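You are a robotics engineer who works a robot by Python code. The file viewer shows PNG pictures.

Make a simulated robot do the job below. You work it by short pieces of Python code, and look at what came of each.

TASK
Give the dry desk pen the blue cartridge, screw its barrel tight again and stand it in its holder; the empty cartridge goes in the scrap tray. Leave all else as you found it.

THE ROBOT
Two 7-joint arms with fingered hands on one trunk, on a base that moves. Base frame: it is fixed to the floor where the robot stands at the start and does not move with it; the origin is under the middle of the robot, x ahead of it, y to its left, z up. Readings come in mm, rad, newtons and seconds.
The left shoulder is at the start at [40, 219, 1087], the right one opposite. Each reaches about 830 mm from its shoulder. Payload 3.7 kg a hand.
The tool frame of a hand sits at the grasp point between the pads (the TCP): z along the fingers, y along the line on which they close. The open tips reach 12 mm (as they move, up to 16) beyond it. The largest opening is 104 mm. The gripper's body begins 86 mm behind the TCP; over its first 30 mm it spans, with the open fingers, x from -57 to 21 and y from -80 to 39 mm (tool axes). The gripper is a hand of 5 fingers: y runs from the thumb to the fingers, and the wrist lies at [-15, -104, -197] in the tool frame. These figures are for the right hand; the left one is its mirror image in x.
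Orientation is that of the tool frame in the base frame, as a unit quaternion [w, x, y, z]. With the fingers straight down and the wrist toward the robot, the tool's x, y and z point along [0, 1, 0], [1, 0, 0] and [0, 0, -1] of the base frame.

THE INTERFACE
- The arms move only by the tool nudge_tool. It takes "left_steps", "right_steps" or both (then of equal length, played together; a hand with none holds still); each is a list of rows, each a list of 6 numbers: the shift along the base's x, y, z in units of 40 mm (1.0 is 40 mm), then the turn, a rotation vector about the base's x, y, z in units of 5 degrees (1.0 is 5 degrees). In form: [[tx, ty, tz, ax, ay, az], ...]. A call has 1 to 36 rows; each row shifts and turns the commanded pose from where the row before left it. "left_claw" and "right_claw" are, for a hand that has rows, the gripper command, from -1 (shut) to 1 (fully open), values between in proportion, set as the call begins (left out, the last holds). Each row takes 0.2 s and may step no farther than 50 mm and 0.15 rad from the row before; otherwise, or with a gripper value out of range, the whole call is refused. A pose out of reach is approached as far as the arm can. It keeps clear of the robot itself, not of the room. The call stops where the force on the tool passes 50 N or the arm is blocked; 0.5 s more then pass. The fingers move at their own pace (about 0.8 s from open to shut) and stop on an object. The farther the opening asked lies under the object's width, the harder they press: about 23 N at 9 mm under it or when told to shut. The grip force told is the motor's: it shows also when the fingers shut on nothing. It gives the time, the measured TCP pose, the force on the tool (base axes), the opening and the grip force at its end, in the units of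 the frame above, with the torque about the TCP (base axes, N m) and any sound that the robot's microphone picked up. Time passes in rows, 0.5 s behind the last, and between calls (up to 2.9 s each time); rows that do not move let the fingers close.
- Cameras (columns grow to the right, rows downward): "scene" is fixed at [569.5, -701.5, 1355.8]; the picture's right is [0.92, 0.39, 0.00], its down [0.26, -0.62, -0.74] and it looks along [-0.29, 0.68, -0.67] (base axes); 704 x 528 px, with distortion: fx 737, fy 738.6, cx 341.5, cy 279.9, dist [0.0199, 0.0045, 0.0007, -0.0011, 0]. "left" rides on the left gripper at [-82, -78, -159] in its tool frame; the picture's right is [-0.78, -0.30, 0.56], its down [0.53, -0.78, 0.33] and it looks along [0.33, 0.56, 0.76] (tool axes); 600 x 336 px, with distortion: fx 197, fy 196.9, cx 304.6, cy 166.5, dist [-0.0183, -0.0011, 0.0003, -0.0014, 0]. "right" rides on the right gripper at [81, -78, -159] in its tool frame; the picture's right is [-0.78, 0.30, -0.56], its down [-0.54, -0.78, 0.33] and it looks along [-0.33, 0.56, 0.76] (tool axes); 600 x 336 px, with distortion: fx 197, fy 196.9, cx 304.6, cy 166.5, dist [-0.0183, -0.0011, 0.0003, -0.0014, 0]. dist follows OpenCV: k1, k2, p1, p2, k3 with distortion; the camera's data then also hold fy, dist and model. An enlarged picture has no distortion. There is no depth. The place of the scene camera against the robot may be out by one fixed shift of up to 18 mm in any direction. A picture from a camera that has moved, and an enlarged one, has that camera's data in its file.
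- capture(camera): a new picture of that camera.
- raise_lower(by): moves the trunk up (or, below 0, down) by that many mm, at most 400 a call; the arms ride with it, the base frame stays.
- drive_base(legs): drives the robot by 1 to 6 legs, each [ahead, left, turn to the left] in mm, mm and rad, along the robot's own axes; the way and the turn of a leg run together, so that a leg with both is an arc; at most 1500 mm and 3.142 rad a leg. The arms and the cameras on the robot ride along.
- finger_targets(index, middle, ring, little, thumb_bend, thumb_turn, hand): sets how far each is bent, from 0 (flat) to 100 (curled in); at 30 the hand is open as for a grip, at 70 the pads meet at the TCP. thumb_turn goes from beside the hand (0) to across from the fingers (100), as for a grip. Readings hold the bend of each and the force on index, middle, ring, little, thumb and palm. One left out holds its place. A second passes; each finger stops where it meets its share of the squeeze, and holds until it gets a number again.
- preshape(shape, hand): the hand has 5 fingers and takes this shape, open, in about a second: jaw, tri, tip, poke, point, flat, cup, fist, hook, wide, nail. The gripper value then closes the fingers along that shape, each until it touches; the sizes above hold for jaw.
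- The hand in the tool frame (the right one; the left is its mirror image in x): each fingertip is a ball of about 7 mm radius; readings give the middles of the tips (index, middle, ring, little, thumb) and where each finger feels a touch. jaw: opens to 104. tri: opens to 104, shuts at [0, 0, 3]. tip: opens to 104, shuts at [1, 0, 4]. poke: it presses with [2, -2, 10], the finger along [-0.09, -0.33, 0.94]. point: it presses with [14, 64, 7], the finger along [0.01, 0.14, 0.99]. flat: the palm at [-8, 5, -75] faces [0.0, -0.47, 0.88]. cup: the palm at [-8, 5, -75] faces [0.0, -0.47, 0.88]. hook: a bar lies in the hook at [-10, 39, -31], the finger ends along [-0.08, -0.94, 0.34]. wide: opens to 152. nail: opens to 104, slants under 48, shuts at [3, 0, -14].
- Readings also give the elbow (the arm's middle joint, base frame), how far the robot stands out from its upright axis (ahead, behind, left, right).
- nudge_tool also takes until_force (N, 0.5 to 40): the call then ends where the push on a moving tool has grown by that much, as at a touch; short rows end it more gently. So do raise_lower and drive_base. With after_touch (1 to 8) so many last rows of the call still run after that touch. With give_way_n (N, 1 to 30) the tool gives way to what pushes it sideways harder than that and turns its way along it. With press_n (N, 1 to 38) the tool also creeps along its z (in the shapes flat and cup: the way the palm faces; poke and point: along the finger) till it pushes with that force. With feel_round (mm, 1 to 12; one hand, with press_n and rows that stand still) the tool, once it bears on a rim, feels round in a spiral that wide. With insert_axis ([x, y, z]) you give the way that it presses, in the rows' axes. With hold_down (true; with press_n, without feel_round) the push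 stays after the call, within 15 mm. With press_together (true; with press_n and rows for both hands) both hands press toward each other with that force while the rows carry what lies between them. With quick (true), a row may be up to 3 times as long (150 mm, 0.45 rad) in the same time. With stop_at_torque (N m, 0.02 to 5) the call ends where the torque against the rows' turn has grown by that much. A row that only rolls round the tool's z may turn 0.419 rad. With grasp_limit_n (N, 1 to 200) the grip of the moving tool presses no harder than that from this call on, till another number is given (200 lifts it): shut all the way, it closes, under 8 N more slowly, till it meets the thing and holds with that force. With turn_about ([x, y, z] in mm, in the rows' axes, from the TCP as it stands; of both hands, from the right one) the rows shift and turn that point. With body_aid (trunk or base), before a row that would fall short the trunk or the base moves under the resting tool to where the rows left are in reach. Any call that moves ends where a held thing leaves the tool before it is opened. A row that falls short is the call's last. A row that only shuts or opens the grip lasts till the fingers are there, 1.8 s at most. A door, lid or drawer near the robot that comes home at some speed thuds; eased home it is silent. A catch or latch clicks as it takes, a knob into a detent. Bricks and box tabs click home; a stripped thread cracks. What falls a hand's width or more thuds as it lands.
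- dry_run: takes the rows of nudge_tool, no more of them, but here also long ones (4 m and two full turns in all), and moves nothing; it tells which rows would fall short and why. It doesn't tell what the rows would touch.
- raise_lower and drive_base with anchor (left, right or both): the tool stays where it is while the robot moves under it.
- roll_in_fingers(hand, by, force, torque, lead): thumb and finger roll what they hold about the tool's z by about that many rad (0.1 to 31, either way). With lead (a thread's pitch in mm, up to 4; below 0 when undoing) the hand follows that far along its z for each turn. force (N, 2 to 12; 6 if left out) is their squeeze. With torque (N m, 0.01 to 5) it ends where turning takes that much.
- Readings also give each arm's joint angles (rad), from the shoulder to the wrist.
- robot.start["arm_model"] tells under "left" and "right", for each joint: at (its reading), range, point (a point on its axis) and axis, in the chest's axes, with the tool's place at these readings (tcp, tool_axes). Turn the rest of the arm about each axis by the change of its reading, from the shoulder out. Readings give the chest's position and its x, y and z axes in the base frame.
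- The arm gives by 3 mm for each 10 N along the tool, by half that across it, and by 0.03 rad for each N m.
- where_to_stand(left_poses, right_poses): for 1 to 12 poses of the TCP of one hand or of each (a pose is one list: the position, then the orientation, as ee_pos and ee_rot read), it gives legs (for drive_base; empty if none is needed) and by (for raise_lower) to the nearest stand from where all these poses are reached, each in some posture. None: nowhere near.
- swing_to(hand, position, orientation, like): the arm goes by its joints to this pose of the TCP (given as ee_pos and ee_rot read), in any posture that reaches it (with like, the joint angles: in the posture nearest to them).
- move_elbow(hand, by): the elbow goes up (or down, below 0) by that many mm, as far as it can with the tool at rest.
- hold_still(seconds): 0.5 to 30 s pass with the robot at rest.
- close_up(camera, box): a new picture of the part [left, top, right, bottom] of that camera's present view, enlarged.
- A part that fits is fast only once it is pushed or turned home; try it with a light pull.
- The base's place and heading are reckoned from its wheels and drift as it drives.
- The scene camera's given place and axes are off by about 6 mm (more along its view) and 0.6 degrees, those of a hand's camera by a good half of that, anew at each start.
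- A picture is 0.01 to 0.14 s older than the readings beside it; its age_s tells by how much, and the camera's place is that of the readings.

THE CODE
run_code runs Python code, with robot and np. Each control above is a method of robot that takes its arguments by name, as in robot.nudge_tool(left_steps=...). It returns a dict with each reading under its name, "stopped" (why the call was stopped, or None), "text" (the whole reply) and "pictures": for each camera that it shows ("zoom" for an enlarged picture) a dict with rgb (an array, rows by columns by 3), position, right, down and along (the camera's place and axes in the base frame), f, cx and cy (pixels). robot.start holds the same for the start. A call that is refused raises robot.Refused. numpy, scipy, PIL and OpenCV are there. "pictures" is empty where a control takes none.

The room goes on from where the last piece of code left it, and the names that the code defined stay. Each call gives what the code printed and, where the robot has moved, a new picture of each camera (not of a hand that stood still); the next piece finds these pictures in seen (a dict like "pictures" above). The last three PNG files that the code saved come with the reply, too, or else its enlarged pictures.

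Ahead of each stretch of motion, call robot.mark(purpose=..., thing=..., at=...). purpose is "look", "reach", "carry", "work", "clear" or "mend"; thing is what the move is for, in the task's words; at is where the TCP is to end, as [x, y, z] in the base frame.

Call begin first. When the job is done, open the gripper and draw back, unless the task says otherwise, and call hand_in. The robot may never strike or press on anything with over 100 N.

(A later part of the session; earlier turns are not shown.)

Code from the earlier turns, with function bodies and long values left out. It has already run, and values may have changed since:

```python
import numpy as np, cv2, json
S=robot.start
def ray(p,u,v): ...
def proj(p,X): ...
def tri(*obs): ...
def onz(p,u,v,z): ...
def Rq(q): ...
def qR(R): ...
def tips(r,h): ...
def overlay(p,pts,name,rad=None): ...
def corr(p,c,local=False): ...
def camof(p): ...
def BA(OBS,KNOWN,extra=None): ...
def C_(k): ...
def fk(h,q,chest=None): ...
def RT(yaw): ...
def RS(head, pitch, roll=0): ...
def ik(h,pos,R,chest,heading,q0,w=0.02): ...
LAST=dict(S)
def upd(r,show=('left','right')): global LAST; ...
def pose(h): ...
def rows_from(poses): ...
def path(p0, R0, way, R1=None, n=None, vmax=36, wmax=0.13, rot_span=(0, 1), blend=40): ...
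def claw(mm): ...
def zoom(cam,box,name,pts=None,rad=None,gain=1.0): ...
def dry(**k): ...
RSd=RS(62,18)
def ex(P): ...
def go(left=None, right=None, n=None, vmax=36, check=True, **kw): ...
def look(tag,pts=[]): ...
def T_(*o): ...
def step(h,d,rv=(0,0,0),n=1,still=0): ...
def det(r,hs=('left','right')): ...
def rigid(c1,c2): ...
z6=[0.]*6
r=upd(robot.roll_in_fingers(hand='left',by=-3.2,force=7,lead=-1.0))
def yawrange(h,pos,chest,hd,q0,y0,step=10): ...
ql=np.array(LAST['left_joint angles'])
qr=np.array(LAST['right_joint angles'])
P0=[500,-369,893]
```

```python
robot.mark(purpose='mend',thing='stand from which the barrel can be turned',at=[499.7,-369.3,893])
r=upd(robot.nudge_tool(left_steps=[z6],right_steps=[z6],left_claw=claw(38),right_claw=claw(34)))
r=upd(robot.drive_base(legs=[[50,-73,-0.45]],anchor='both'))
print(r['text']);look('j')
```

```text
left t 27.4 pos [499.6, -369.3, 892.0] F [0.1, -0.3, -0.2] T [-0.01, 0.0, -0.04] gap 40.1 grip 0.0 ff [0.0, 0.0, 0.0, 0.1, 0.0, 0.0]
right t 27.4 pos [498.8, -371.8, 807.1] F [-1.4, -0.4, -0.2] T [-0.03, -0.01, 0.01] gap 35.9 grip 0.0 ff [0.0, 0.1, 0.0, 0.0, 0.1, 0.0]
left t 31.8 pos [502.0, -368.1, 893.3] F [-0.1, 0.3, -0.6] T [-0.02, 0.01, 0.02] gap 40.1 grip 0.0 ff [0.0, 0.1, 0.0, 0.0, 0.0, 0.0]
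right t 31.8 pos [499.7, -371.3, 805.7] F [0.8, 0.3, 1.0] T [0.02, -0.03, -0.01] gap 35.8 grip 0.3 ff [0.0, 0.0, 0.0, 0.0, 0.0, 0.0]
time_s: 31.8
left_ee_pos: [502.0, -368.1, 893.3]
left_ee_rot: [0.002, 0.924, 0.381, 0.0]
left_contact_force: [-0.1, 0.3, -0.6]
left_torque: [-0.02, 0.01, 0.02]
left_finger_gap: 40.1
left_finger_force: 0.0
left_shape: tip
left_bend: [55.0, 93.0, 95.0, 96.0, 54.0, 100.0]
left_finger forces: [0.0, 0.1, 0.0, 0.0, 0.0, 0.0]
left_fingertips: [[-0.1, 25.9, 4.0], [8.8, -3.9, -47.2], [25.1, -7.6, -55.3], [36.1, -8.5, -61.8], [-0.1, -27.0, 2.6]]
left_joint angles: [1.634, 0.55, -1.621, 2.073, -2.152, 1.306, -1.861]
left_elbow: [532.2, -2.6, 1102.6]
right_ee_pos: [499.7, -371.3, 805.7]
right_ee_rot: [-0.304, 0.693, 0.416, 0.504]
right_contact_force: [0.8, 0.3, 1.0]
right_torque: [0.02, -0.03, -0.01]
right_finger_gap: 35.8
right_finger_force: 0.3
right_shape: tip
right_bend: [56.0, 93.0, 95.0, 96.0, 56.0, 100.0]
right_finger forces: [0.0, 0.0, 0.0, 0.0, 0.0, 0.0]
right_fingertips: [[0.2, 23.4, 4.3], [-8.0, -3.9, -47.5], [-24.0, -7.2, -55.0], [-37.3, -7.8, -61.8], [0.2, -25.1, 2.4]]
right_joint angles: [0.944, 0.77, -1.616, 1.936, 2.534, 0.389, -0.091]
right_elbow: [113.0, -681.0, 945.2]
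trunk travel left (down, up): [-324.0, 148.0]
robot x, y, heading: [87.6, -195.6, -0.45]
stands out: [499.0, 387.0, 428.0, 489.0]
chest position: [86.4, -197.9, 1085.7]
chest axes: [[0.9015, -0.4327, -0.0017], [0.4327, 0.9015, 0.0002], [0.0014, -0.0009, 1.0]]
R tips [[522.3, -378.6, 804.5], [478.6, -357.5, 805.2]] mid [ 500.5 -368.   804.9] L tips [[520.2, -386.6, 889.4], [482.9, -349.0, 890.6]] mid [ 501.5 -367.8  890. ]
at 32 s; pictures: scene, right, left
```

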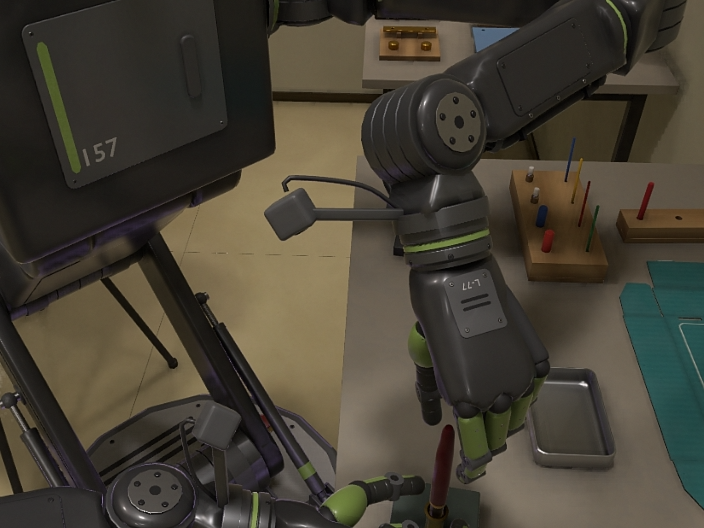

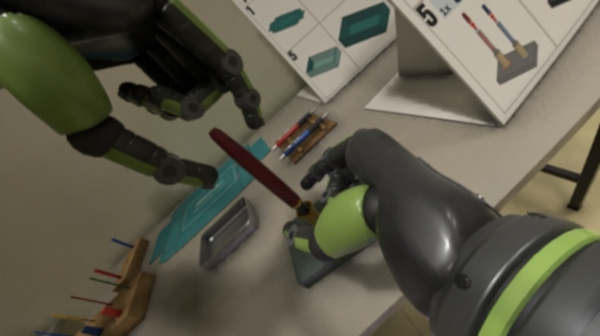

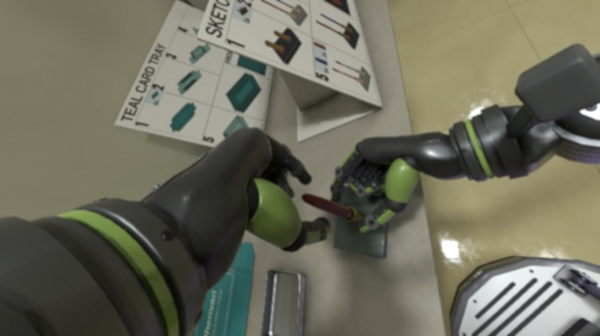

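```python
zoom('right',[275,175,335,245],'j_r2',gain=1.6)
zoom('left',[275,165,395,245],'j_l',gain=1.6)
zoom('scene',[385,400,505,528],'j_s',gain=1.6)
for deg in(-30,-40,-50,90,120,150):
    n=int(abs(deg)/8)+1
    print(deg,dry(left_steps=step('l',[0,0,0],(0,0,deg),n=n)))
```

```text
-30 ['every row is in reach']
-40 ['every row is in reach']
-50 ['left hand would fall short: row 7 (row 7: joint 7 at its end (1 is at the shoulder); short by 1.0 mm and 0.087 rad; another posture of the arm reaches the last pose; with body_aid the robot looks for a place from which the rows are in reach)']
90 ['every row is in reach']
120 ['every row is in reach']
150 ['every row is in reach']
at 32 s; pictures: scene, j_r2.png, j_l.png, j_s.png
```

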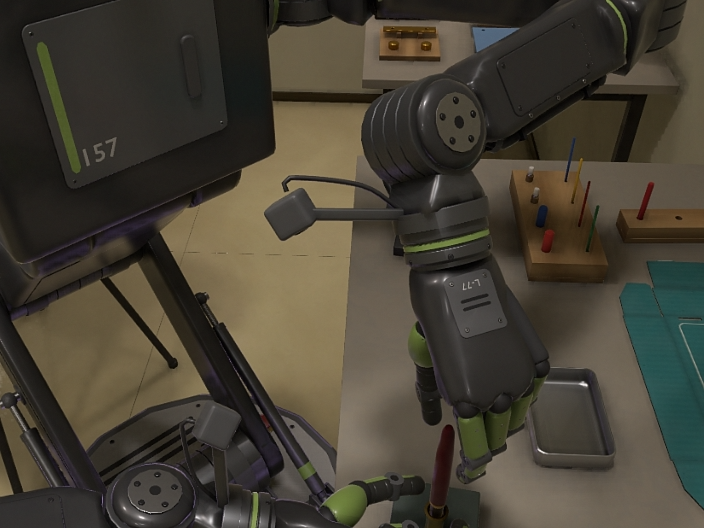

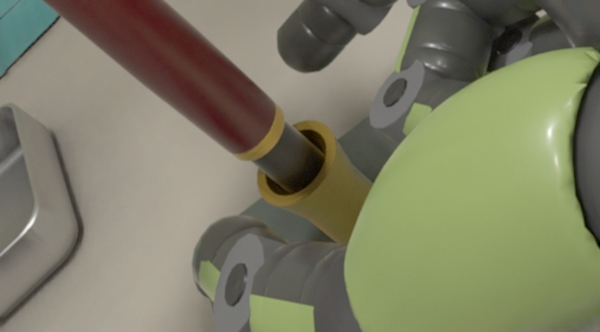

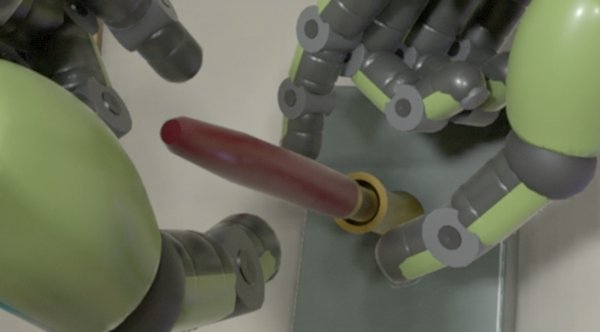

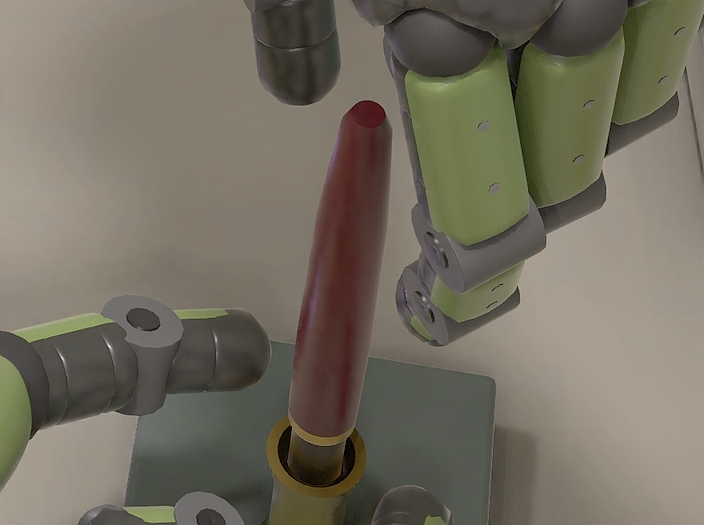

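```python
robot.mark(purpose='work',thing='hold the pen section',at=[499.7,-371.3,805.5])
r=upd(robot.nudge_tool(left_steps=step('l',[-0.6,-1.2,0],still=4),right_steps=step('r',[0.1,0.2,-0.6],still=4),left_claw=claw(24),right_claw=-1,grasp_limit_n=7.5))
det(r);look('k')
zoom('right',[275,175,335,245],'k_r2',gain=1.6)
zoom('left',[275,165,395,245],'k_l',gain=1.6)
zoom('scene',[385,400,505,528],'k_s',gain=1.6)
```

```text
left t 34.0 pos [501.2, -367.7, 892.6] F [0.3, -0.2, -0.4] T [0.02, -0.01, 0.02] gap 24.3 grip 0.0 ff [0.0, 0.0, 0.1, 0.1, 0.0, 0.0]
right t 34.0 pos [499.3, -370.1, 807.0] F [0.3, -0.3, 1.3] T [-0.03, 0.0, 0.01] gap 5.6 grip 7.0 ff [7.2, 0.0, 0.0, 0.1, 6.7, 0.0]
left meanF [0.23, -0.05, -0.02] tips [[0.7, 19.3, 3.5], [0.0, -20.2, 2.9]] touch None rot [0.002, 0.924, 0.381, 0.0]
right meanF [0.1, -0.04, 0.3] tips [[1.7, 9.0, 4.2], [-0.4, -11.2, 3.2]] touch [[1.7, 4.5, 3.6], None, None, None, [0.5, -5.5, 2.9]] rot [-0.304, 0.693, 0.416, 0.504]
R tips [[509.4, -370.3, 807.3], [490.8, -362.3, 805.7]] mid [ 500.1 -366.3  806.5] L tips [[515.3, -380.9, 889.2], [487.0, -353.4, 889.6]] mid [ 501.1 -367.1  889.4]
at 34 s; pictures: scene, right, left, k_r2.png, k_l.png, k_s.png
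```

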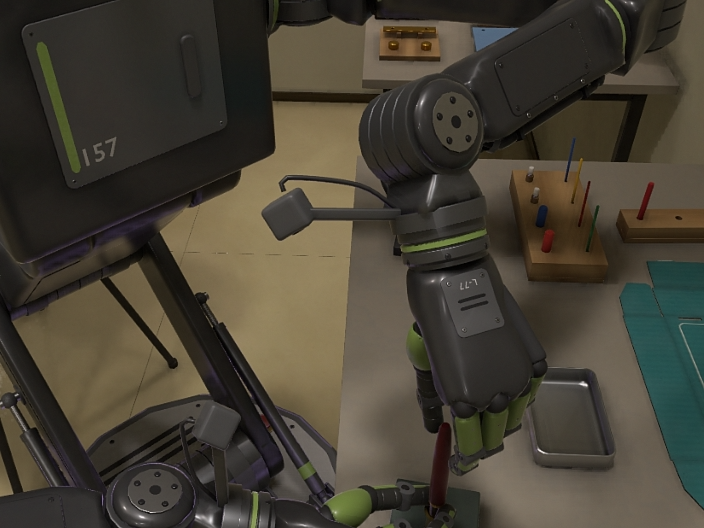

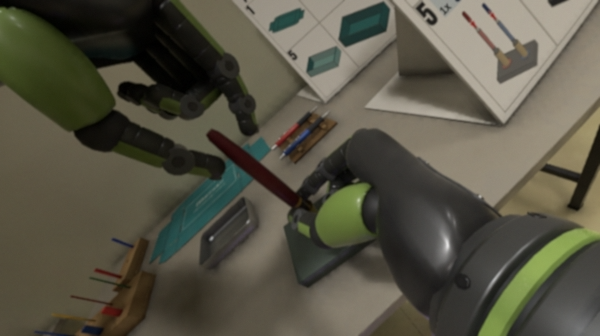

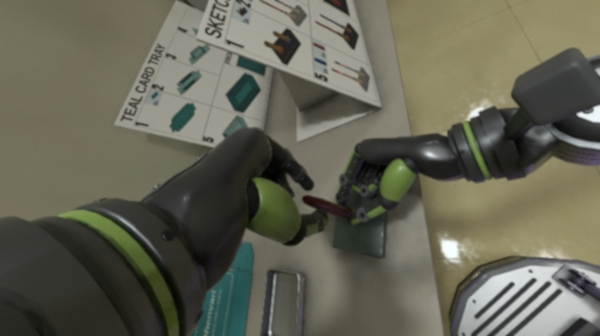

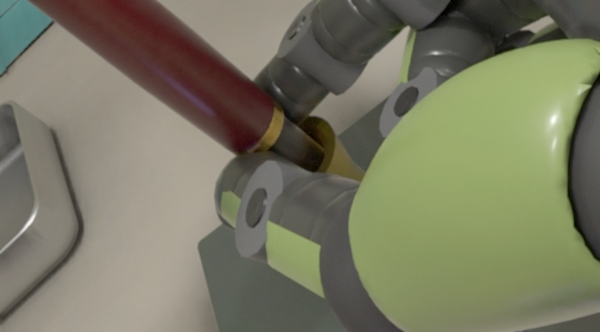

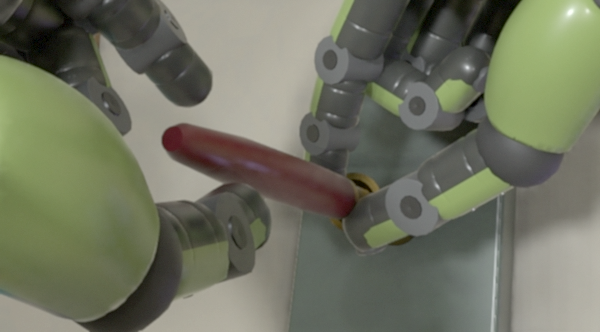

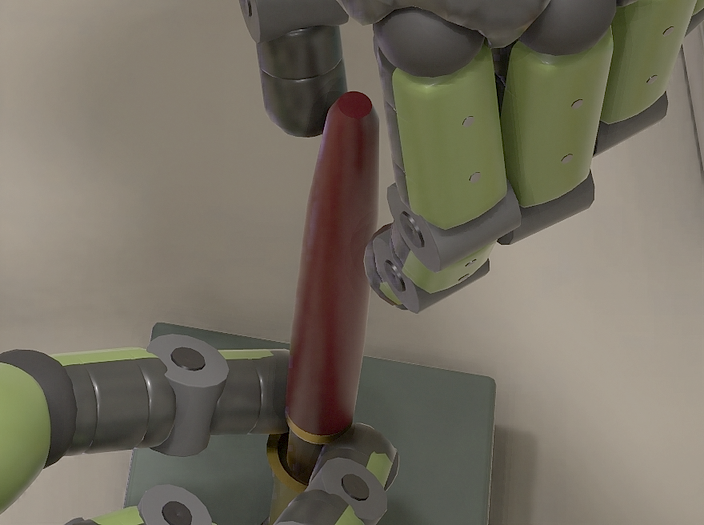

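```python
robot.mark(purpose='work',thing='unscrew the barrel',at=[501,-368,894])
r=upd(robot.roll_in_fingers(hand='left',by=-3.2,force=6,lead=-1.0))
print(r['text'])
zoom('right',[190,95,330,235],'l_r',gain=1.6)
zoom('right',[275,175,335,245],'l_r2',gain=1.6)
zoom('scene',[415,475,460,528],'l_s',gain=1.6)
```

```text
STOPPED: the grip shut on nothing
left t 48.0 pos [502.0, -368.5, 894.9] F [1.4, -2.2, 0.2] T [0.03, 0.02, 0.02] gap 0.0 grip 3.2 ff [0.1, 0.1, 0.1, 0.0, 0.1, 0.0]
right t 48.0 pos [499.3, -369.9, 806.8] F [1.7, 0.0, 0.4] T [0.01, -0.01, 0.02] gap 6.4 grip 3.9 ff [3.8, 0.1, 0.0, 0.0, 2.8, 0.0]
time_s: 48.0
left_ee_pos: [502.0, -368.5, 894.9]
left_ee_rot: [0.004, 0.4, 0.916, 0.0]
left_contact_force: [1.4, -2.2, 0.2]
left_mean force: [0.37, -1.08, 0.0]
left_torque: [0.03, 0.02, 0.02]
left_finger_gap: 0.0
left_finger_force: 3.2
left_shape: tip
left_bend: [70.0, 97.0, 98.0, 99.0, 70.0, 100.0]
left_finger forces: [0.1, 0.1, 0.1, 0.0, 0.1, 0.0]
left_fingertips: [[-2.1, 4.1, 4.0], [8.3, -3.5, -53.5], [25.0, -5.6, -60.1], [36.4, -8.2, -65.7], [0.2, -7.2, 2.5]]
left_joint angles: [1.866, 0.038, -1.887, 1.592, -1.574, 1.85, -0.48]
left_elbow: [489.5, -154.6, 1169.4]
right_ee_pos: [499.3, -369.9, 806.8]
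right_ee_rot: [-0.304, 0.693, 0.416, 0.504]
right_contact_force: [1.7, 0.0, 0.4]
right_mean force: [1.5, 0.68, 0.04]
right_torque: [0.01, -0.01, 0.02]
right_finger_gap: 6.4
right_finger_force: 3.9
right_shape: tip
right_bend: [67.0, 98.0, 100.0, 100.0, 67.0, 100.0]
right_finger forces: [3.8, 0.1, 0.0, 0.0, 2.8, 0.0]
right_fingertips: [[1.7, 9.0, 4.2], [-7.7, -2.5, -55.5], [-24.4, -6.3, -61.9], [-36.2, -6.1, -68.5], [0.6, -13.9, 2.9]]
right_touch: [[0.7, 4.5, 3.8], -, -, -, [1.4, -5.6, 2.7]]
right_joint angles: [0.941, 0.768, -1.616, 1.936, 2.531, 0.391, -0.091]
right_elbow: [114.3, -680.5, 940.6]
trunk travel left (down, up): [-324.0, 148.0]
robot x, y, heading: [87.6, -195.6, -0.45]
stands out: [489.0, 387.0, 279.0, 489.0]
chest position: [85.4, -198.3, 1086.5]
chest axes: [[0.9016, -0.4326, -0.0021], [0.4326, 0.9016, 0.0011], [0.0015, -0.0019, 1.0]]
fingers rolled: -2.374
strokes: 2
stopped: the grip shut on nothing
at 48 s; pictures: scene, left, l_r.png, l_r2.png, l_s.png
```

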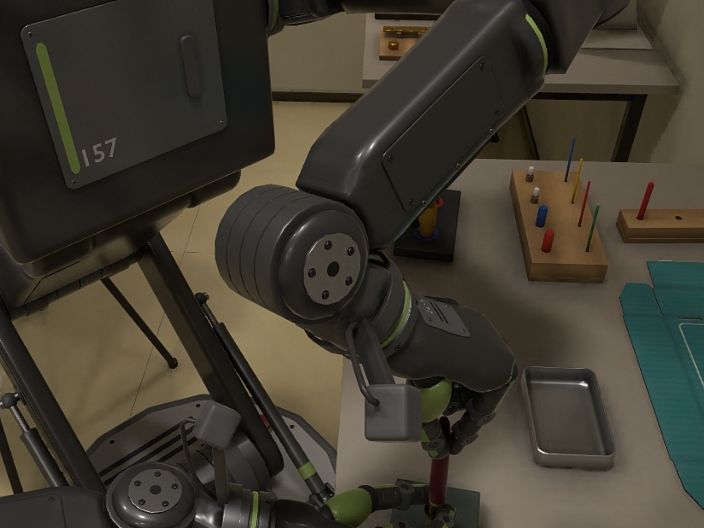

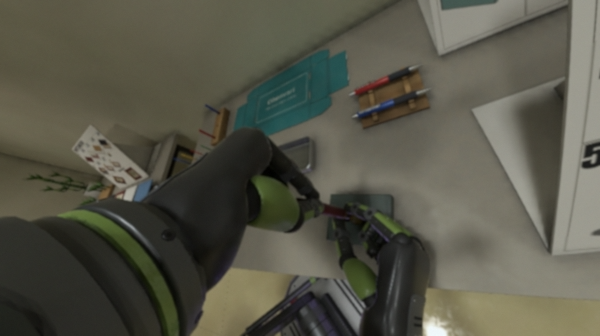

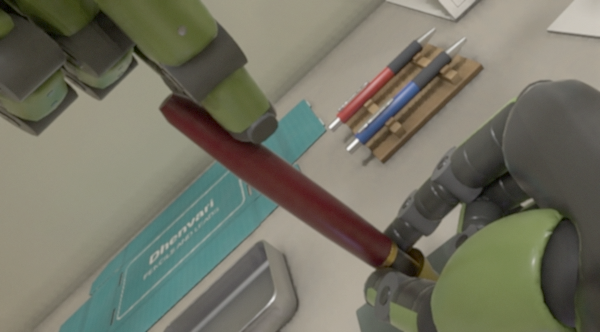

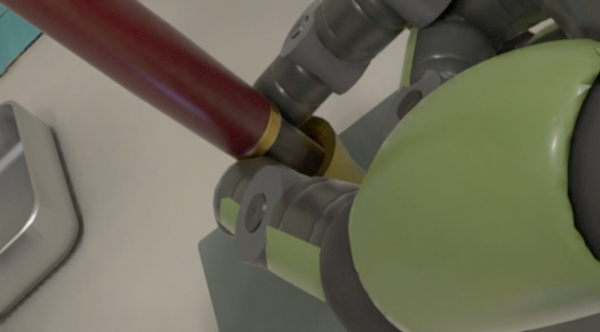

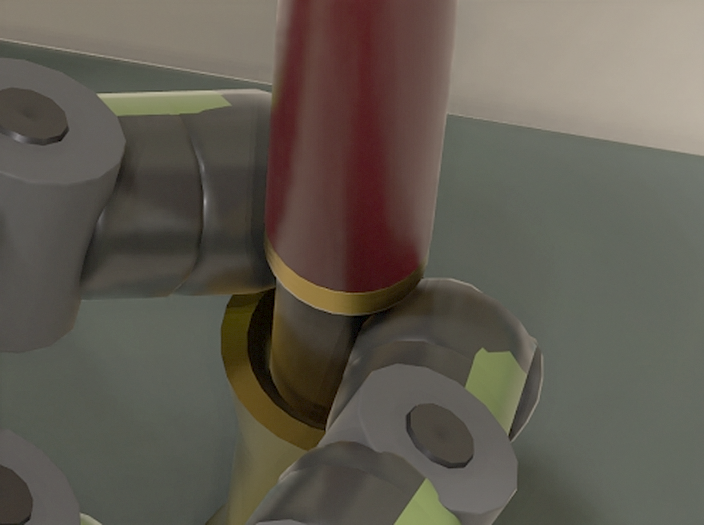

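```python
robot.mark(purpose='mend',thing='regrip the barrel with three fingers',at=[501,-368,930])
pL,RL=pose('left')
rl=[z6]+rows_from(path(pL,RL,[[501,-368,932]],RT(-10),n=8,rot_span=(0.1,1)))
r=upd(robot.nudge_tool(left_steps=rl,right_steps=[z6]*len(rl),left_claw=claw(40),right_claw=claw(26)))
r=upd(robot.preshape(shape='tri',hand='left'))
print(r['left_fingertips'],r['left_bend'])
zoom('right',[275,175,335,245],'m_r2',gain=1.6)
zoom('scene',[385,400,505,528],'m_s',gain=1.6)
zoom('scene',[415,475,460,528],'m_s2',gain=1.6)
```

```text
Traceback (most recent call last):
  File "code36", line 5, in <module>
    r=upd(robot.nudge_tool(left_steps=rl,right_steps=[z6]*len(rl),left_claw=claw(40),right_claw=claw(26)))
          ~~~~~~~~~~~~~~~~^^^^^^^^^^^^^^^^^^^^^^^^^^^^^^^^^^^^^^^^^^^^^^^^^^^^^^^^^^^^^^^^^^^^^^^^^^^^^^^
Refused: row 4 steps farther than a row can; nothing moved
at 48 s; pictures: scene
```

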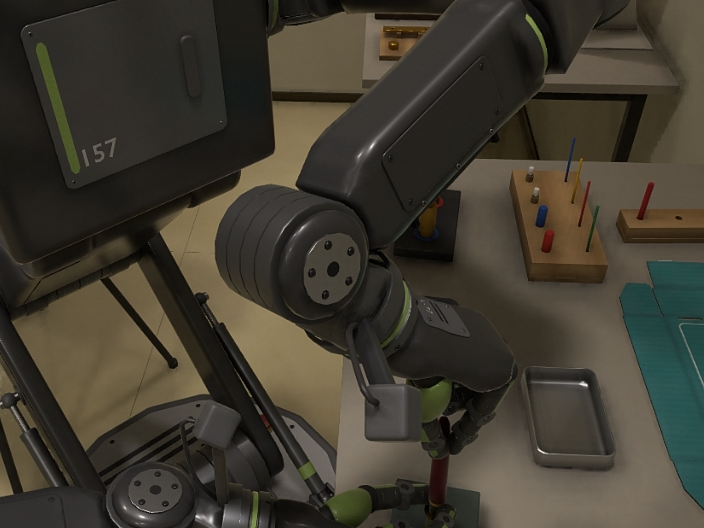

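```python
rl=[z6]+rows_from(path(pL,RL,[[501,-368,932]],RT(-10),n=10,rot_span=(0.1,1)))
r=upd(robot.nudge_tool(left_steps=rl,right_steps=[z6]*len(rl),left_claw=claw(40),right_claw=claw(26)))
r=upd(robot.preshape(shape='tri',hand='left'))
print(r['left_fingertips'],r['left_bend'])
zoom('right',[275,175,335,245],'m_r2',gain=1.6)
zoom('scene',[385,400,505,528],'m_s',gain=1.6)
zoom('scene',[415,475,460,528],'m_s2',gain=1.6)
```

```text
left t 51.4 pos [502.5, -369.2, 930.4] F [0.0, 0.1, -0.3] T [-0.02, 0.02, 0.02] gap 40.4 grip 0.0 ff [0.0, 0.0, 0.1, 0.0, 0.1, 0.1]
right t 51.4 pos [499.1, -370.0, 806.9] F [0.6, 0.8, 0.2] T [0.0, -0.01, -0.02] gap 25.6 grip 0.1 ff [0.0, 0.1, 0.0, 0.0, 0.0, 0.1]
left t 52.3 pos [502.7, -369.2, 930.5] F [-0.3, -0.3, 0.5] T [0.01, -0.06, -0.02] gap 97.0 grip 0.1 ff [0.1, 0.0, 0.0, 0.0, 0.1, 0.1]
right t 52.3 pos [499.1, -369.9, 806.9] F [0.3, -0.1, 0.0] T [-0.01, -0.01, -0.02] gap 25.6 grip 0.1 ff [0.1, 0.0, 0.0, 0.0, 0.0, 0.0]
[[-9.1, 57.1, 3.3], [8.9, 55.0, 5.1], [25.2, -7.1, -56.1], [36.5, -7.7, -61.8], [-0.5, -58.9, 1.7]] [31.0, 33.0, 95.0, 96.0, 33.0, 98.0]
at 53 s; pictures: scene, right, left, m_r2.png, m_s.png, m_s2.png
```

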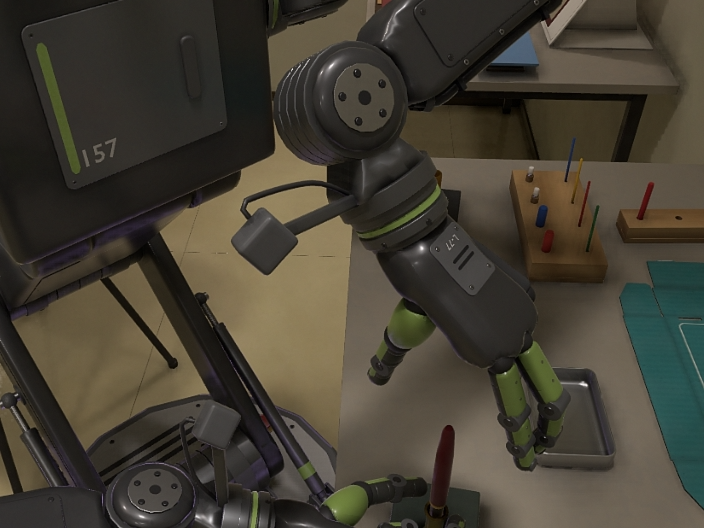

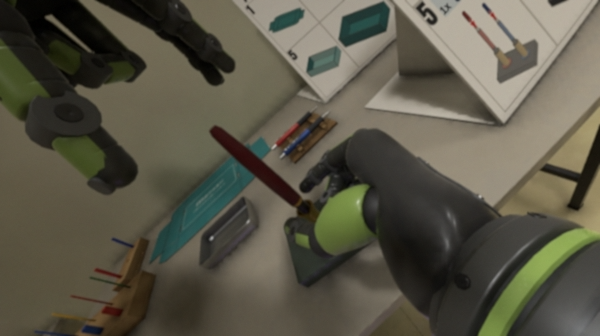

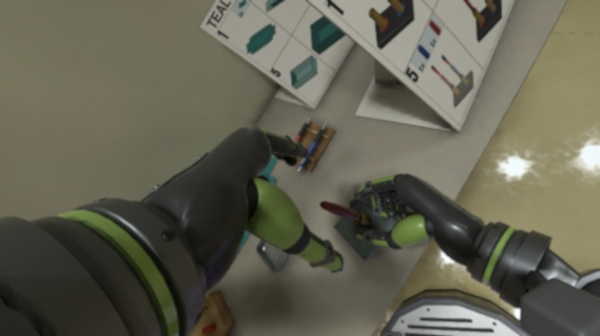

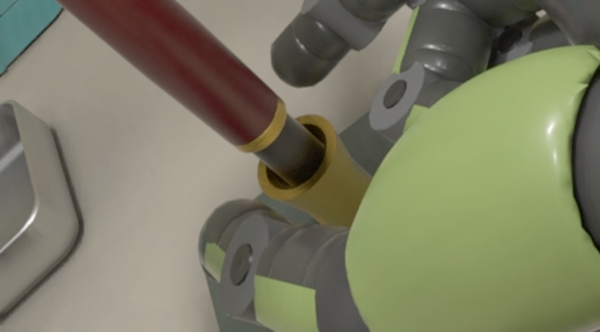

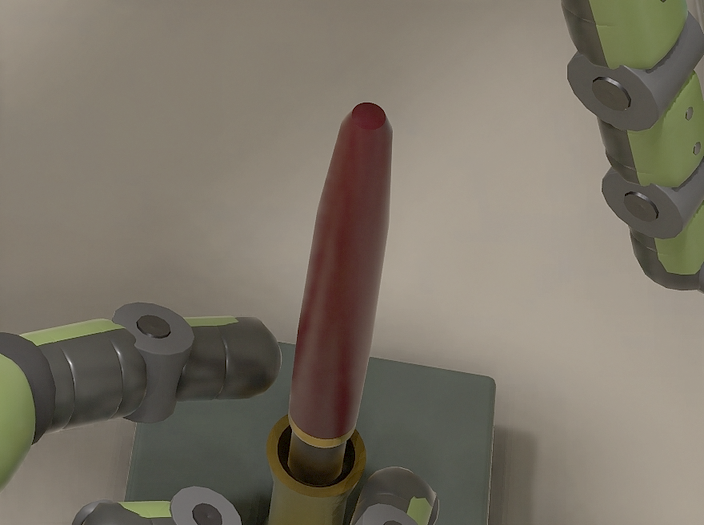

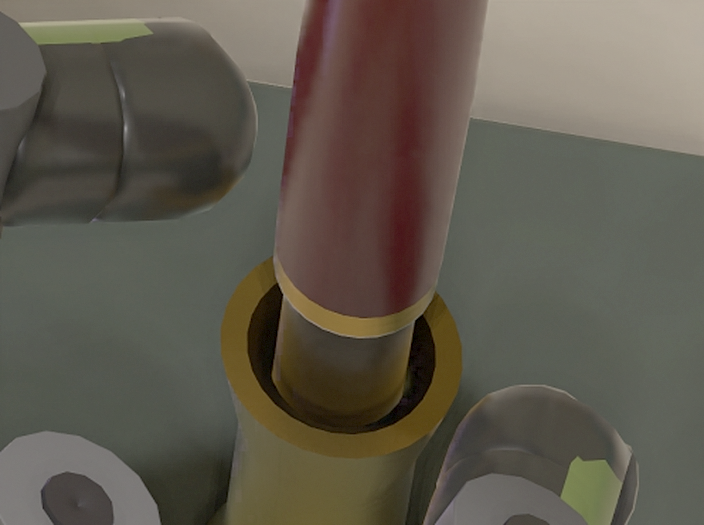

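```python
pen=np.array([501.0,-366.8])
robot.mark(purpose='reach',thing='desk pen barrel',at=[501,-366.8,884])
pL,RL=pose('left')
rl=rows_from(path(pL,RL,[np.r_[pen,884]],RT(-76),n=11))
rr=step('r',[0.5,-0.8,-0.8])+[z6]*(len(rl)-1)
print(dry(left_steps=rl,right_steps=rr))
r=upd(robot.nudge_tool(left_steps=rl,right_steps=rr,left_claw=claw(28),grasp_limit_n=11))
r=upd(robot.finger_targets(index=69,thumb_bend=69,hand='right'))
det(r);print(r['right_bend'],r['left_fingertips']);look('n')
zoom('right',[190,95,330,235],'n_r',gain=1.6)
zoom('right',[275,175,335,245],'n_r2',gain=1.6)
zoom('left',[275,165,395,245],'n_l',gain=1.6)
```

```text
['every row is in reach']
left t 55.5 pos [499.5, -363.6, 884.7] F [0.1, -0.4, 1.3] T [0.0, 0.0, 0.0] gap 29.3 grip 0.2 ff [0.0, 0.0, 0.0, 0.1, 0.0, 0.0]
right t 55.5 pos [499.3, -370.9, 805.2] F [-0.9, -0.5, 0.7] T [0.01, 0.04, 0.02] gap 25.6 grip 0.0 ff [0.1, 0.1, 0.1, 0.1, 0.0, 0.1]
left t 56.8 pos [499.5, -363.4, 884.9] F [0.5, -0.6, 0.5] T [0.02, -0.01, -0.01] gap 29.3 grip 0.1 ff [0.0, 0.0, 0.0, 0.0, 0.0, 0.0]
right t 56.8 pos [499.8, -369.8, 805.2] F [-0.9, 1.3, -0.1] T [0.02, 0.04, -0.03] gap 6.2 grip 4.4 ff [3.8, 0.0, 0.1, 0.0, 6.2, 0.1]
left meanF [0.27, -0.15, 0.27] tips [[-8.5, 21.8, 4.4], [-0.4, -21.7, 2.9]] touch None rot [-0.001, 0.992, 0.124, -0.002]
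right meanF [-0.95, 0.5, 0.23] tips [[5.6, 13.8, 6.5], [1.0, -5.7, 2.6]] touch [[7.3, 10.8, 1.1], None, None, None, [-0.5, -0.8, 0.8]] rot [-0.304, 0.693, 0.416, 0.504]
[63.0, 93.0, 95.0, 96.0, 72.0, 100.0] [[-8.5, 21.8, 4.4], [8.7, 21.3, 4.4], [25.2, -7.1, -56.1], [36.5, -8.1, -61.5], [-0.4, -21.7, 2.9]]
R tips [[515.7, -369.3, 808.5], [496.1, -364.7, 805.4]] mid [ 505.9 -367.   806.9] L tips [[496.6, -386.6, 880.5], [493.8, -342.5, 882.1]] mid [ 495.2 -364.5  881.3]
at 57 s; pictures: scene, right, left, n_r.png, n_r2.png, n_l.png
```

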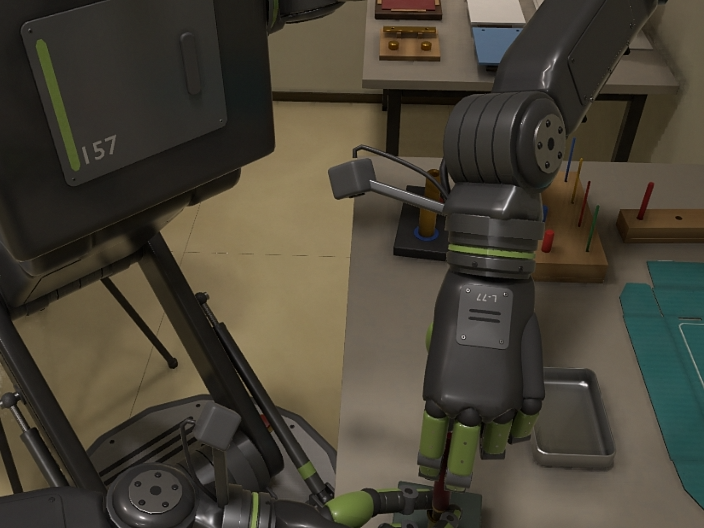

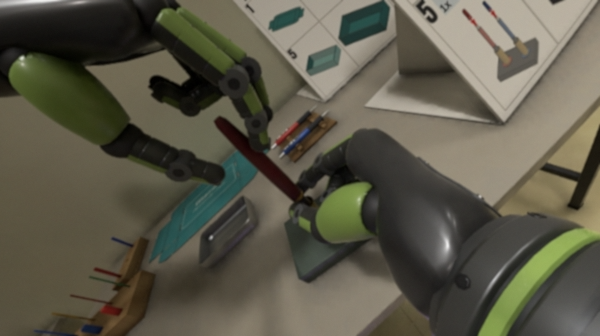

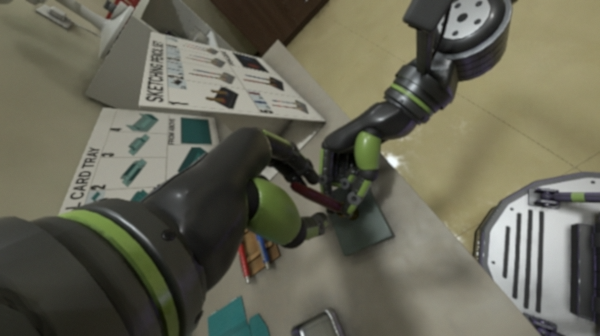

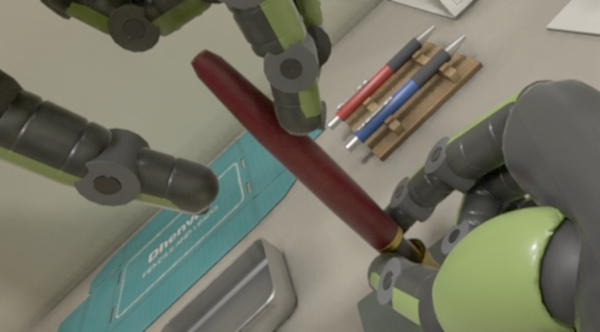

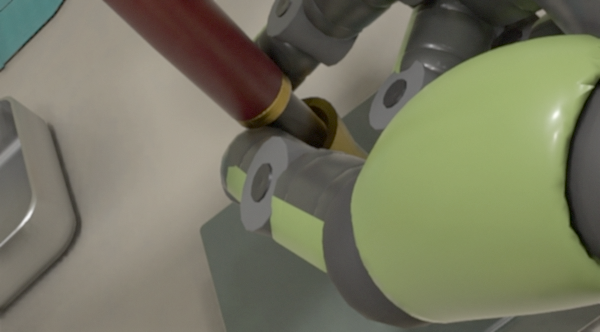

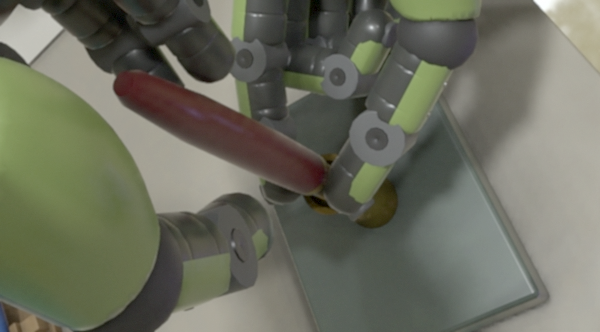

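```python
robot.mark(purpose='mend',thing='regrip the pen section',at=[499.8,-370,805.5])
r=upd(robot.nudge_tool(left_steps=step('l',[1.8,-3.6,0],still=1),right_steps=[z6]*2,right_claw=claw(24)))
det(r);print(r['right_shape'],r['left_fingertips'])
zoom('right',[190,95,330,235],'o_r',gain=1.6)
zoom('right',[275,175,335,245],'o_r2',gain=1.6)
zoom('left',[275,165,395,245],'o_l',gain=1.6)
```

```text
left t 57.7 pos [502.0, -369.5, 884.7] F [-0.6, 0.7, -0.6] T [0.0, 0.01, -0.01] gap 29.3 grip 0.1 ff [0.0, 0.0, 0.1, 0.0, 0.1, 0.1]
right t 57.7 pos [501.0, -372.5, 805.1] F [-0.8, 0.0, 0.6] T [0.01, 0.02, 0.01] gap 24.8 grip 0.0 ff [0.1, 0.0, 0.0, 0.0, 0.1, 0.1]
left meanF None tips [[-8.5, 21.8, 4.4], [-0.4, -21.7, 2.9]] touch None rot [-0.001, 0.992, 0.124, -0.003]
right meanF None tips [[3.5, 20.2, 4.0], [0.6, -18.6, 3.2]] touch None rot [-0.303, 0.694, 0.415, 0.504]
tip [[-8.5, 21.8, 4.4], [8.7, 21.3, 4.4], [25.2, -7.1, -56.1], [36.5, -8.1, -61.5], [-0.4, -21.7, 2.9]]
at 58 s; pictures: scene, right, left, o_r.png, o_r2.png, o_l.png
```

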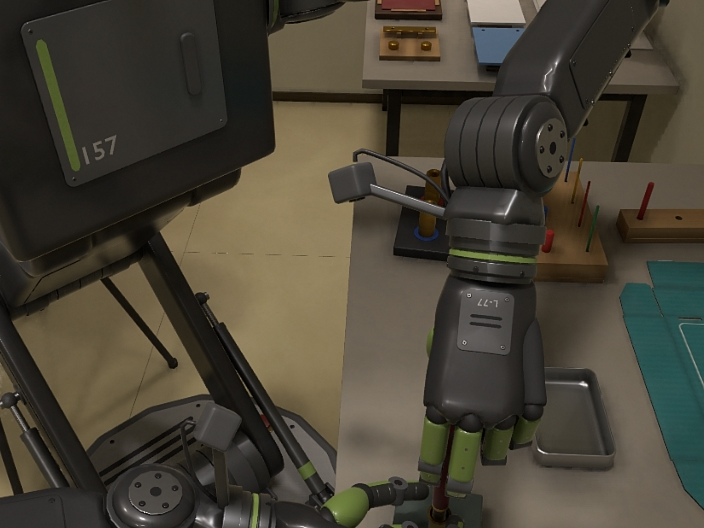

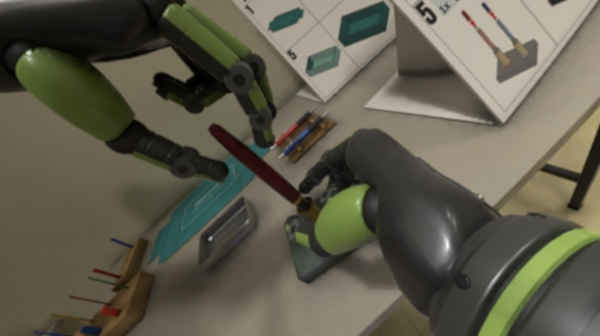

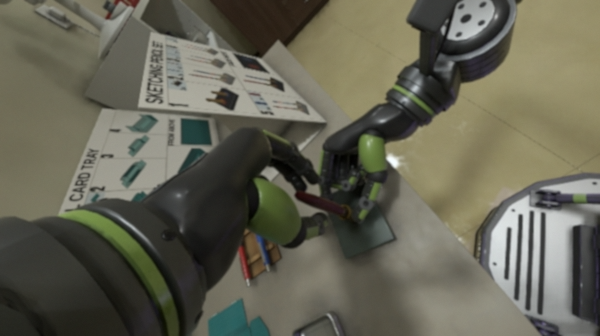

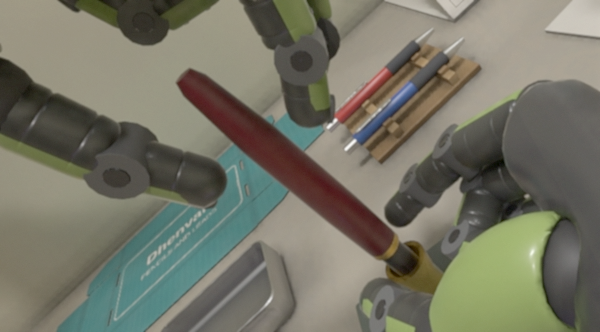

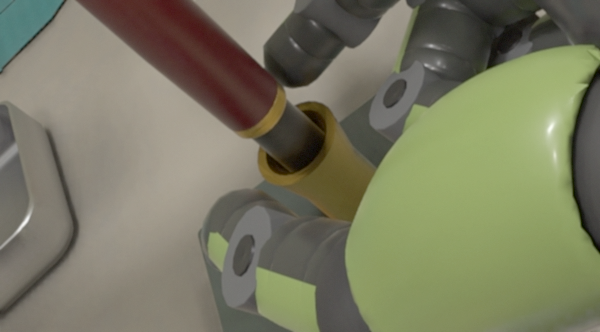

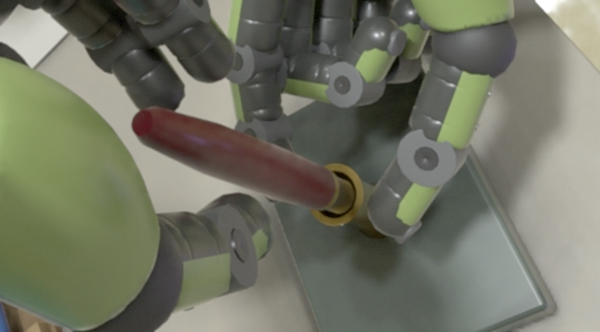

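```python
zoom('scene',[385,400,505,528],'o_s',gain=1.6)
print('top',T_(('o_l',145,123),('o_r',186,77)))
print('rim',T_(('o_l',337,195),('o_r2',296,144)))
print('ringlo',T_(('o_r2',266,116),('o_l',326,191)))
print('m top',T_(('m_s',368,115),('f_s',369,115))[0], onz(C_('m_s'),368,115,908),onz(C_('m_s'),316,453,796))
print('m rim R',onz(C_('m_r2'),298,158,796),'o rim R',onz(C_('o_r2'),296,144,796),'o rim L',onz(C_('o_l'),337,195,796))
look('o');print(LAST['right_ee_pos'])
```

```text
top (array([ 500.8, -369.3,  907.9]), [1.0, 1.0])
rim (array([ 502.2, -370.4,  797.7]), [0.9, 0.9])
ringlo (array([ 502. , -370.2,  808.5]), [0.3, 0.3])
m top [ 544.2 -640.9 1272.5] [ 499.  -368.1  908. ] [ 499.5 -368.4  796. ]
m rim R [ 500.6 -366.5  796. ] o rim R [ 502.8 -369.1  796. ] o rim L [ 503.7 -371.4  796. ]
R tips [[521.1, -377.7, 807.2], [486.1, -360.9, 804.7]] mid [ 503.6 -369.3  805.9] L tips [[499.1, -392.7, 880.3], [496.3, -348.6, 881.9]] mid [ 497.7 -370.6  881.1]
[501.0, -372.5, 805.1]
at 58 s; pictures: o_s.png
```

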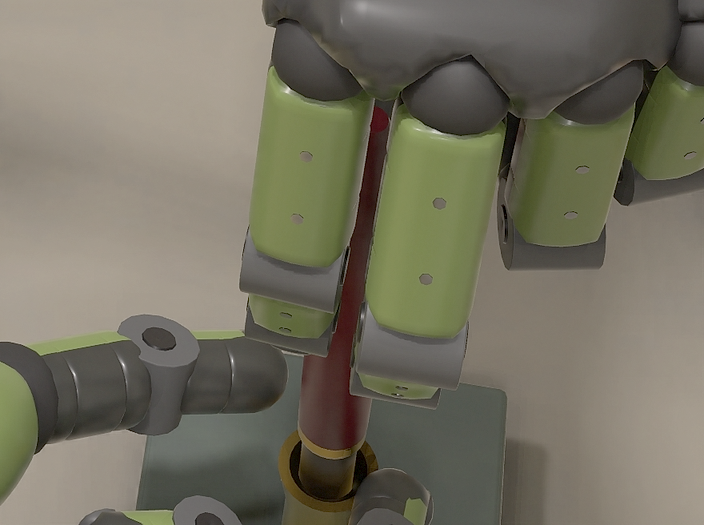

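```python
robot.mark(purpose='work',thing='hold barrel and section',at=[502,-369.5,884.7])
r=upd(robot.nudge_tool(left_steps=[z6]*3,right_steps=step('r',[0.9,0.0,0.3],still=2),left_claw=-1,grasp_limit_n=12))
print(r['left_fingertips'],r.get('left_touch'),r['right_fingertips'])
r=upd(robot.nudge_tool(right_steps=[z6]*4,right_claw=-1))
print(r['left_fingertips'],r.get('left_touch'));det(r)
zoom('right',[190,95,330,235],'p_r',gain=1.6)
zoom('right',[275,175,335,245],'p_r2',gain=1.6)
zoom('left',[275,165,395,245],'p_l',gain=1.6)
```

```text
left t 60.9 pos [501.5, -369.7, 884.8] F [0.5, -0.2, 2.5] T [0.0, 0.03, -0.01] gap 4.0 grip 8.3 ff [2.4, 6.9, 0.0, 0.0, 7.3, 0.0]
right t 60.9 pos [500.3, -371.4, 804.8] F [0.0, 0.6, 0.0] T [-0.01, -0.01, 0.01] gap 26.6 grip 0.1 ff [0.1, 0.0, 0.1, 0.1, 0.1, 0.0]
[[-8.0, 4.8, 2.7], [9.1, 7.6, 5.5], [25.4, -6.0, -64.4], [35.7, -7.9, -69.4], [-1.1, -12.1, 2.5]] [[-2.8, 2.0, 3.7], [6.7, 5.1, 5.2], None, None, [0.7, -7.2, 3.2]] [[0.1, 18.9, 4.4], [-8.6, -3.8, -46.9], [-25.0, -7.3, -55.0], [-35.7, -8.7, -62.5], [-0.4, -20.6, 3.0]]
left t 63.2 pos [501.7, -370.3, 883.2] F [-0.3, -0.9, 3.7] T [-0.03, -0.01, -0.04] gap 4.7 grip 12.5 ff [2.3, 8.8, 0.0, 0.0, 10.7, 0.1]
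right t 63.2 pos [500.8, -370.2, 805.9] F [0.0, -0.3, 0.6] T [0.0, 0.01, -0.02] gap 7.7 grip 5.5 ff [5.4, 0.0, 0.0, 0.0, 5.0, 0.0]
[[-8.0, 4.8, 2.7], [10.5, 8.2, 4.2], [24.9, -5.4, -65.9], [36.6, -5.6, -70.9], [0.1, -10.2, 0.9]] [[-3.0, 1.8, 3.8], [7.1, 4.7, 7.2], None, None, [1.9, -5.2, 3.0]]
left meanF [0.26, -0.38, 2.39] tips [[-8.0, 4.8, 2.7], [0.1, -10.2, 0.9]] touch [[-3.0, 1.8, 3.8], [7.1, 4.7, 7.2], None, None, [1.9, -5.2, 3.0]] rot [0.0, 0.992, 0.124, -0.003]
right meanF [0.36, -0.18, 0.08] tips [[1.4, 12.1, 4.4], [0.9, -9.4, 3.1]] touch [[1.2, 8.2, 2.9], None, None, None, [-0.6, -3.7, 2.5]] rot [-0.303, 0.693, 0.416, 0.504]
at 63 s; pictures: scene, right, left, p_r.png, p_r2.png, p_l.png
```

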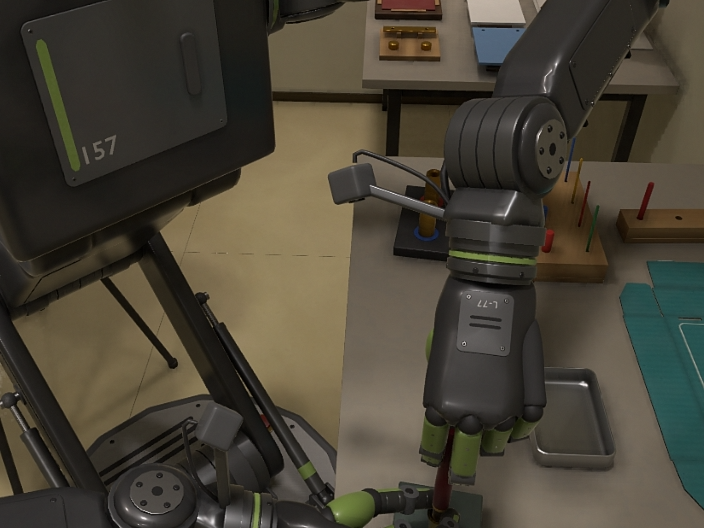

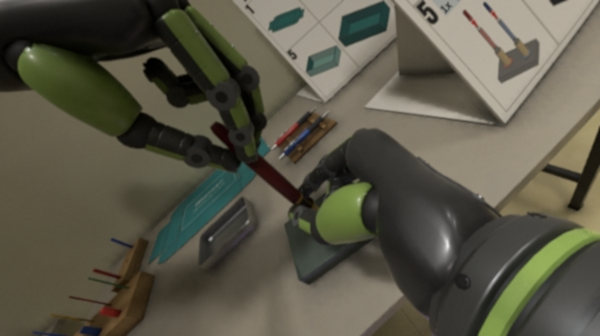

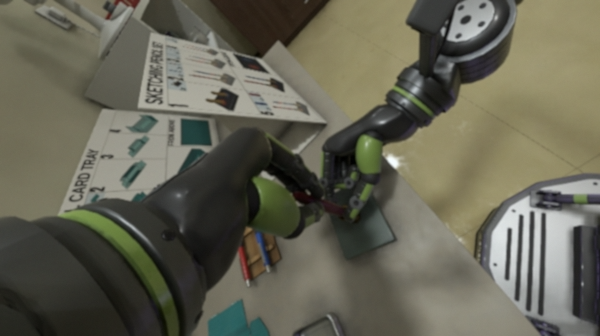

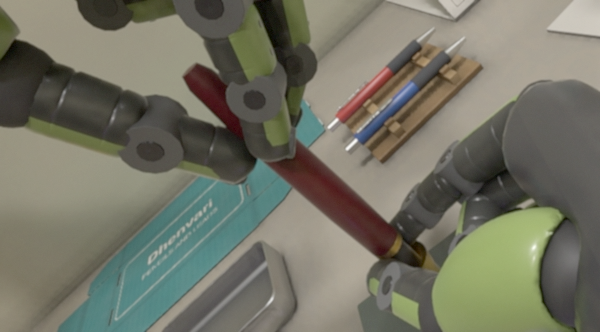

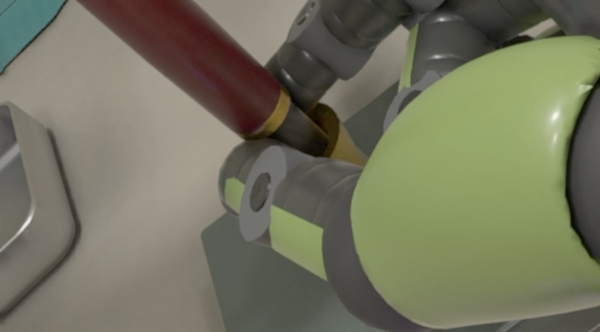

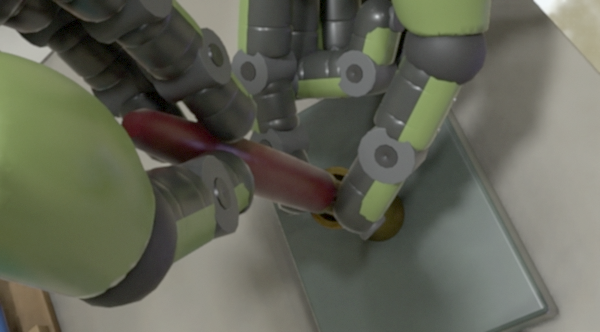

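```python
def sample(n=6,verbose=True):
    A=[]
    for i in range(n):
        r=robot.hold_still(seconds=0.5); upd(r,show=())
        A.append(r['left_torque']+r['right_torque']+r['left_mean force']+r['right_mean force']+[r['left_finger_force'],r['right_finger_force']])
    A=np.array(A);m=A.mean(0)
    if verbose: print('TL',m[0:3].round(3),'TR',m[3:6].round(3),'FL',m[6:9].round(1),'FR',m[9:12].round(1),'grip',A[:,12].round(1),A[:,13].round(1),'sdT',A[:,:6].std(0).mean().round(3))
    return m,r
m0,r=sample(3)
print(r['right_finger forces'],r.get('right_touch'),r['left_finger forces'])
c=robot.capture(camera='right');print([k for k in c.keys()])
```

```text
TL [-0.033 -0.023  0.003] TR [-0.003  0.01  -0.01 ] FL [-0.2 -0.4  2.4] FR [ 0.7  0.6 -0.1] grip [12.2 11.7 11.9] [5.2 5.8 4.9] sdT 0.015
[4.9, 0.1, 0.0, 0.0, 4.8, 0.1] [[0.0, 8.7, 2.7], None, None, None, [-0.4, -3.2, 1.8]] [6.1, 13.4, 0.0, 0.1, 11.2, 0.0]
['stopped', 'text', 'taken', 'pictures']
at 65 s; pictures: scene
```

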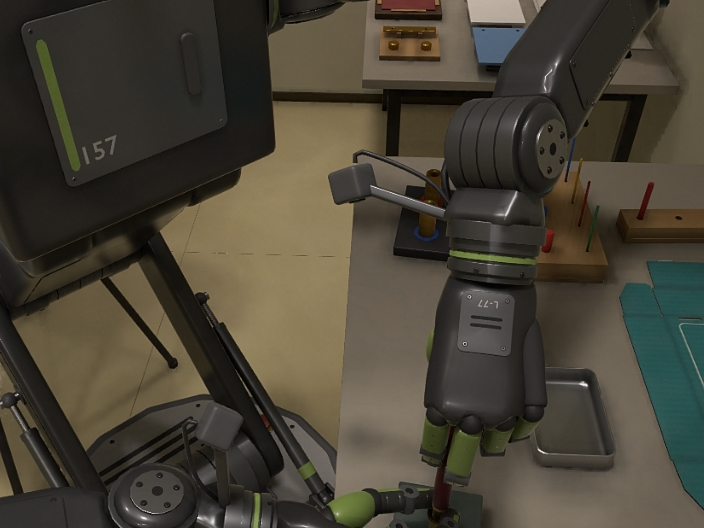

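```python
robot.mark(purpose='work',thing='unscrew the barrel',at=[502,-370,884])
c_t=np.array([2.7,0.5,0]);off=pose('left')[1].apply(c_t);off[2]=0
r=upd(robot.nudge_tool(left_steps=step('l',[0,0,0.6],(0,0,40),n=6),turn_about=[float(v) for v in off]))
print(r['left_fingertips'][:2],r['left_fingertips'][4],r.get('left_touch'));det(r,('right',))
m1,r=sample(5)
zoom('right',[275,175,335,245],'q_r2',gain=1.6)
```

```text
left t 66.4 pos [503.3, -370.9, 884.2] F [-0.3, -0.4, -0.9] T [-0.03, -0.03, -0.02] gap 4.6 grip 10.3 ff [1.7, 5.9, 0.1, 0.0, 7.4, 0.0]
right t 66.4 pos [500.8, -369.9, 806.0] F [-0.2, 0.6, 1.6] T [0.0, -0.02, 0.02] gap 7.8 grip 5.0 ff [5.2, 0.1, 0.1, 0.0, 5.0, 0.1]
[[-8.9, 5.0, 3.4], [9.6, 8.1, 3.9]] [1.0, -11.8, 3.4] [[-4.0, 2.3, 3.7], [7.1, 3.8, 6.4], None, None, [1.7, -5.7, 3.2]]
right meanF None tips [[1.4, 12.1, 4.4], [0.0, -8.3, 3.4]] touch [[0.0, 8.2, 3.0], None, None, None, [0.0, -3.2, 2.7]] rot [-0.303, 0.693, 0.416, 0.504]
TL [-0.02  -0.042 -0.034] TR [ 0.002 -0.01   0.036] FL [ 0.3 -0.2 -0.5] FR [0.4 1.1 0.4] grip [8.8 8.4 8.  8.5 8.4] [5.4 5.2 5.3 4.9 5.5] sdT 0.017
at 69 s; pictures: scene, left, q_r2.png
```

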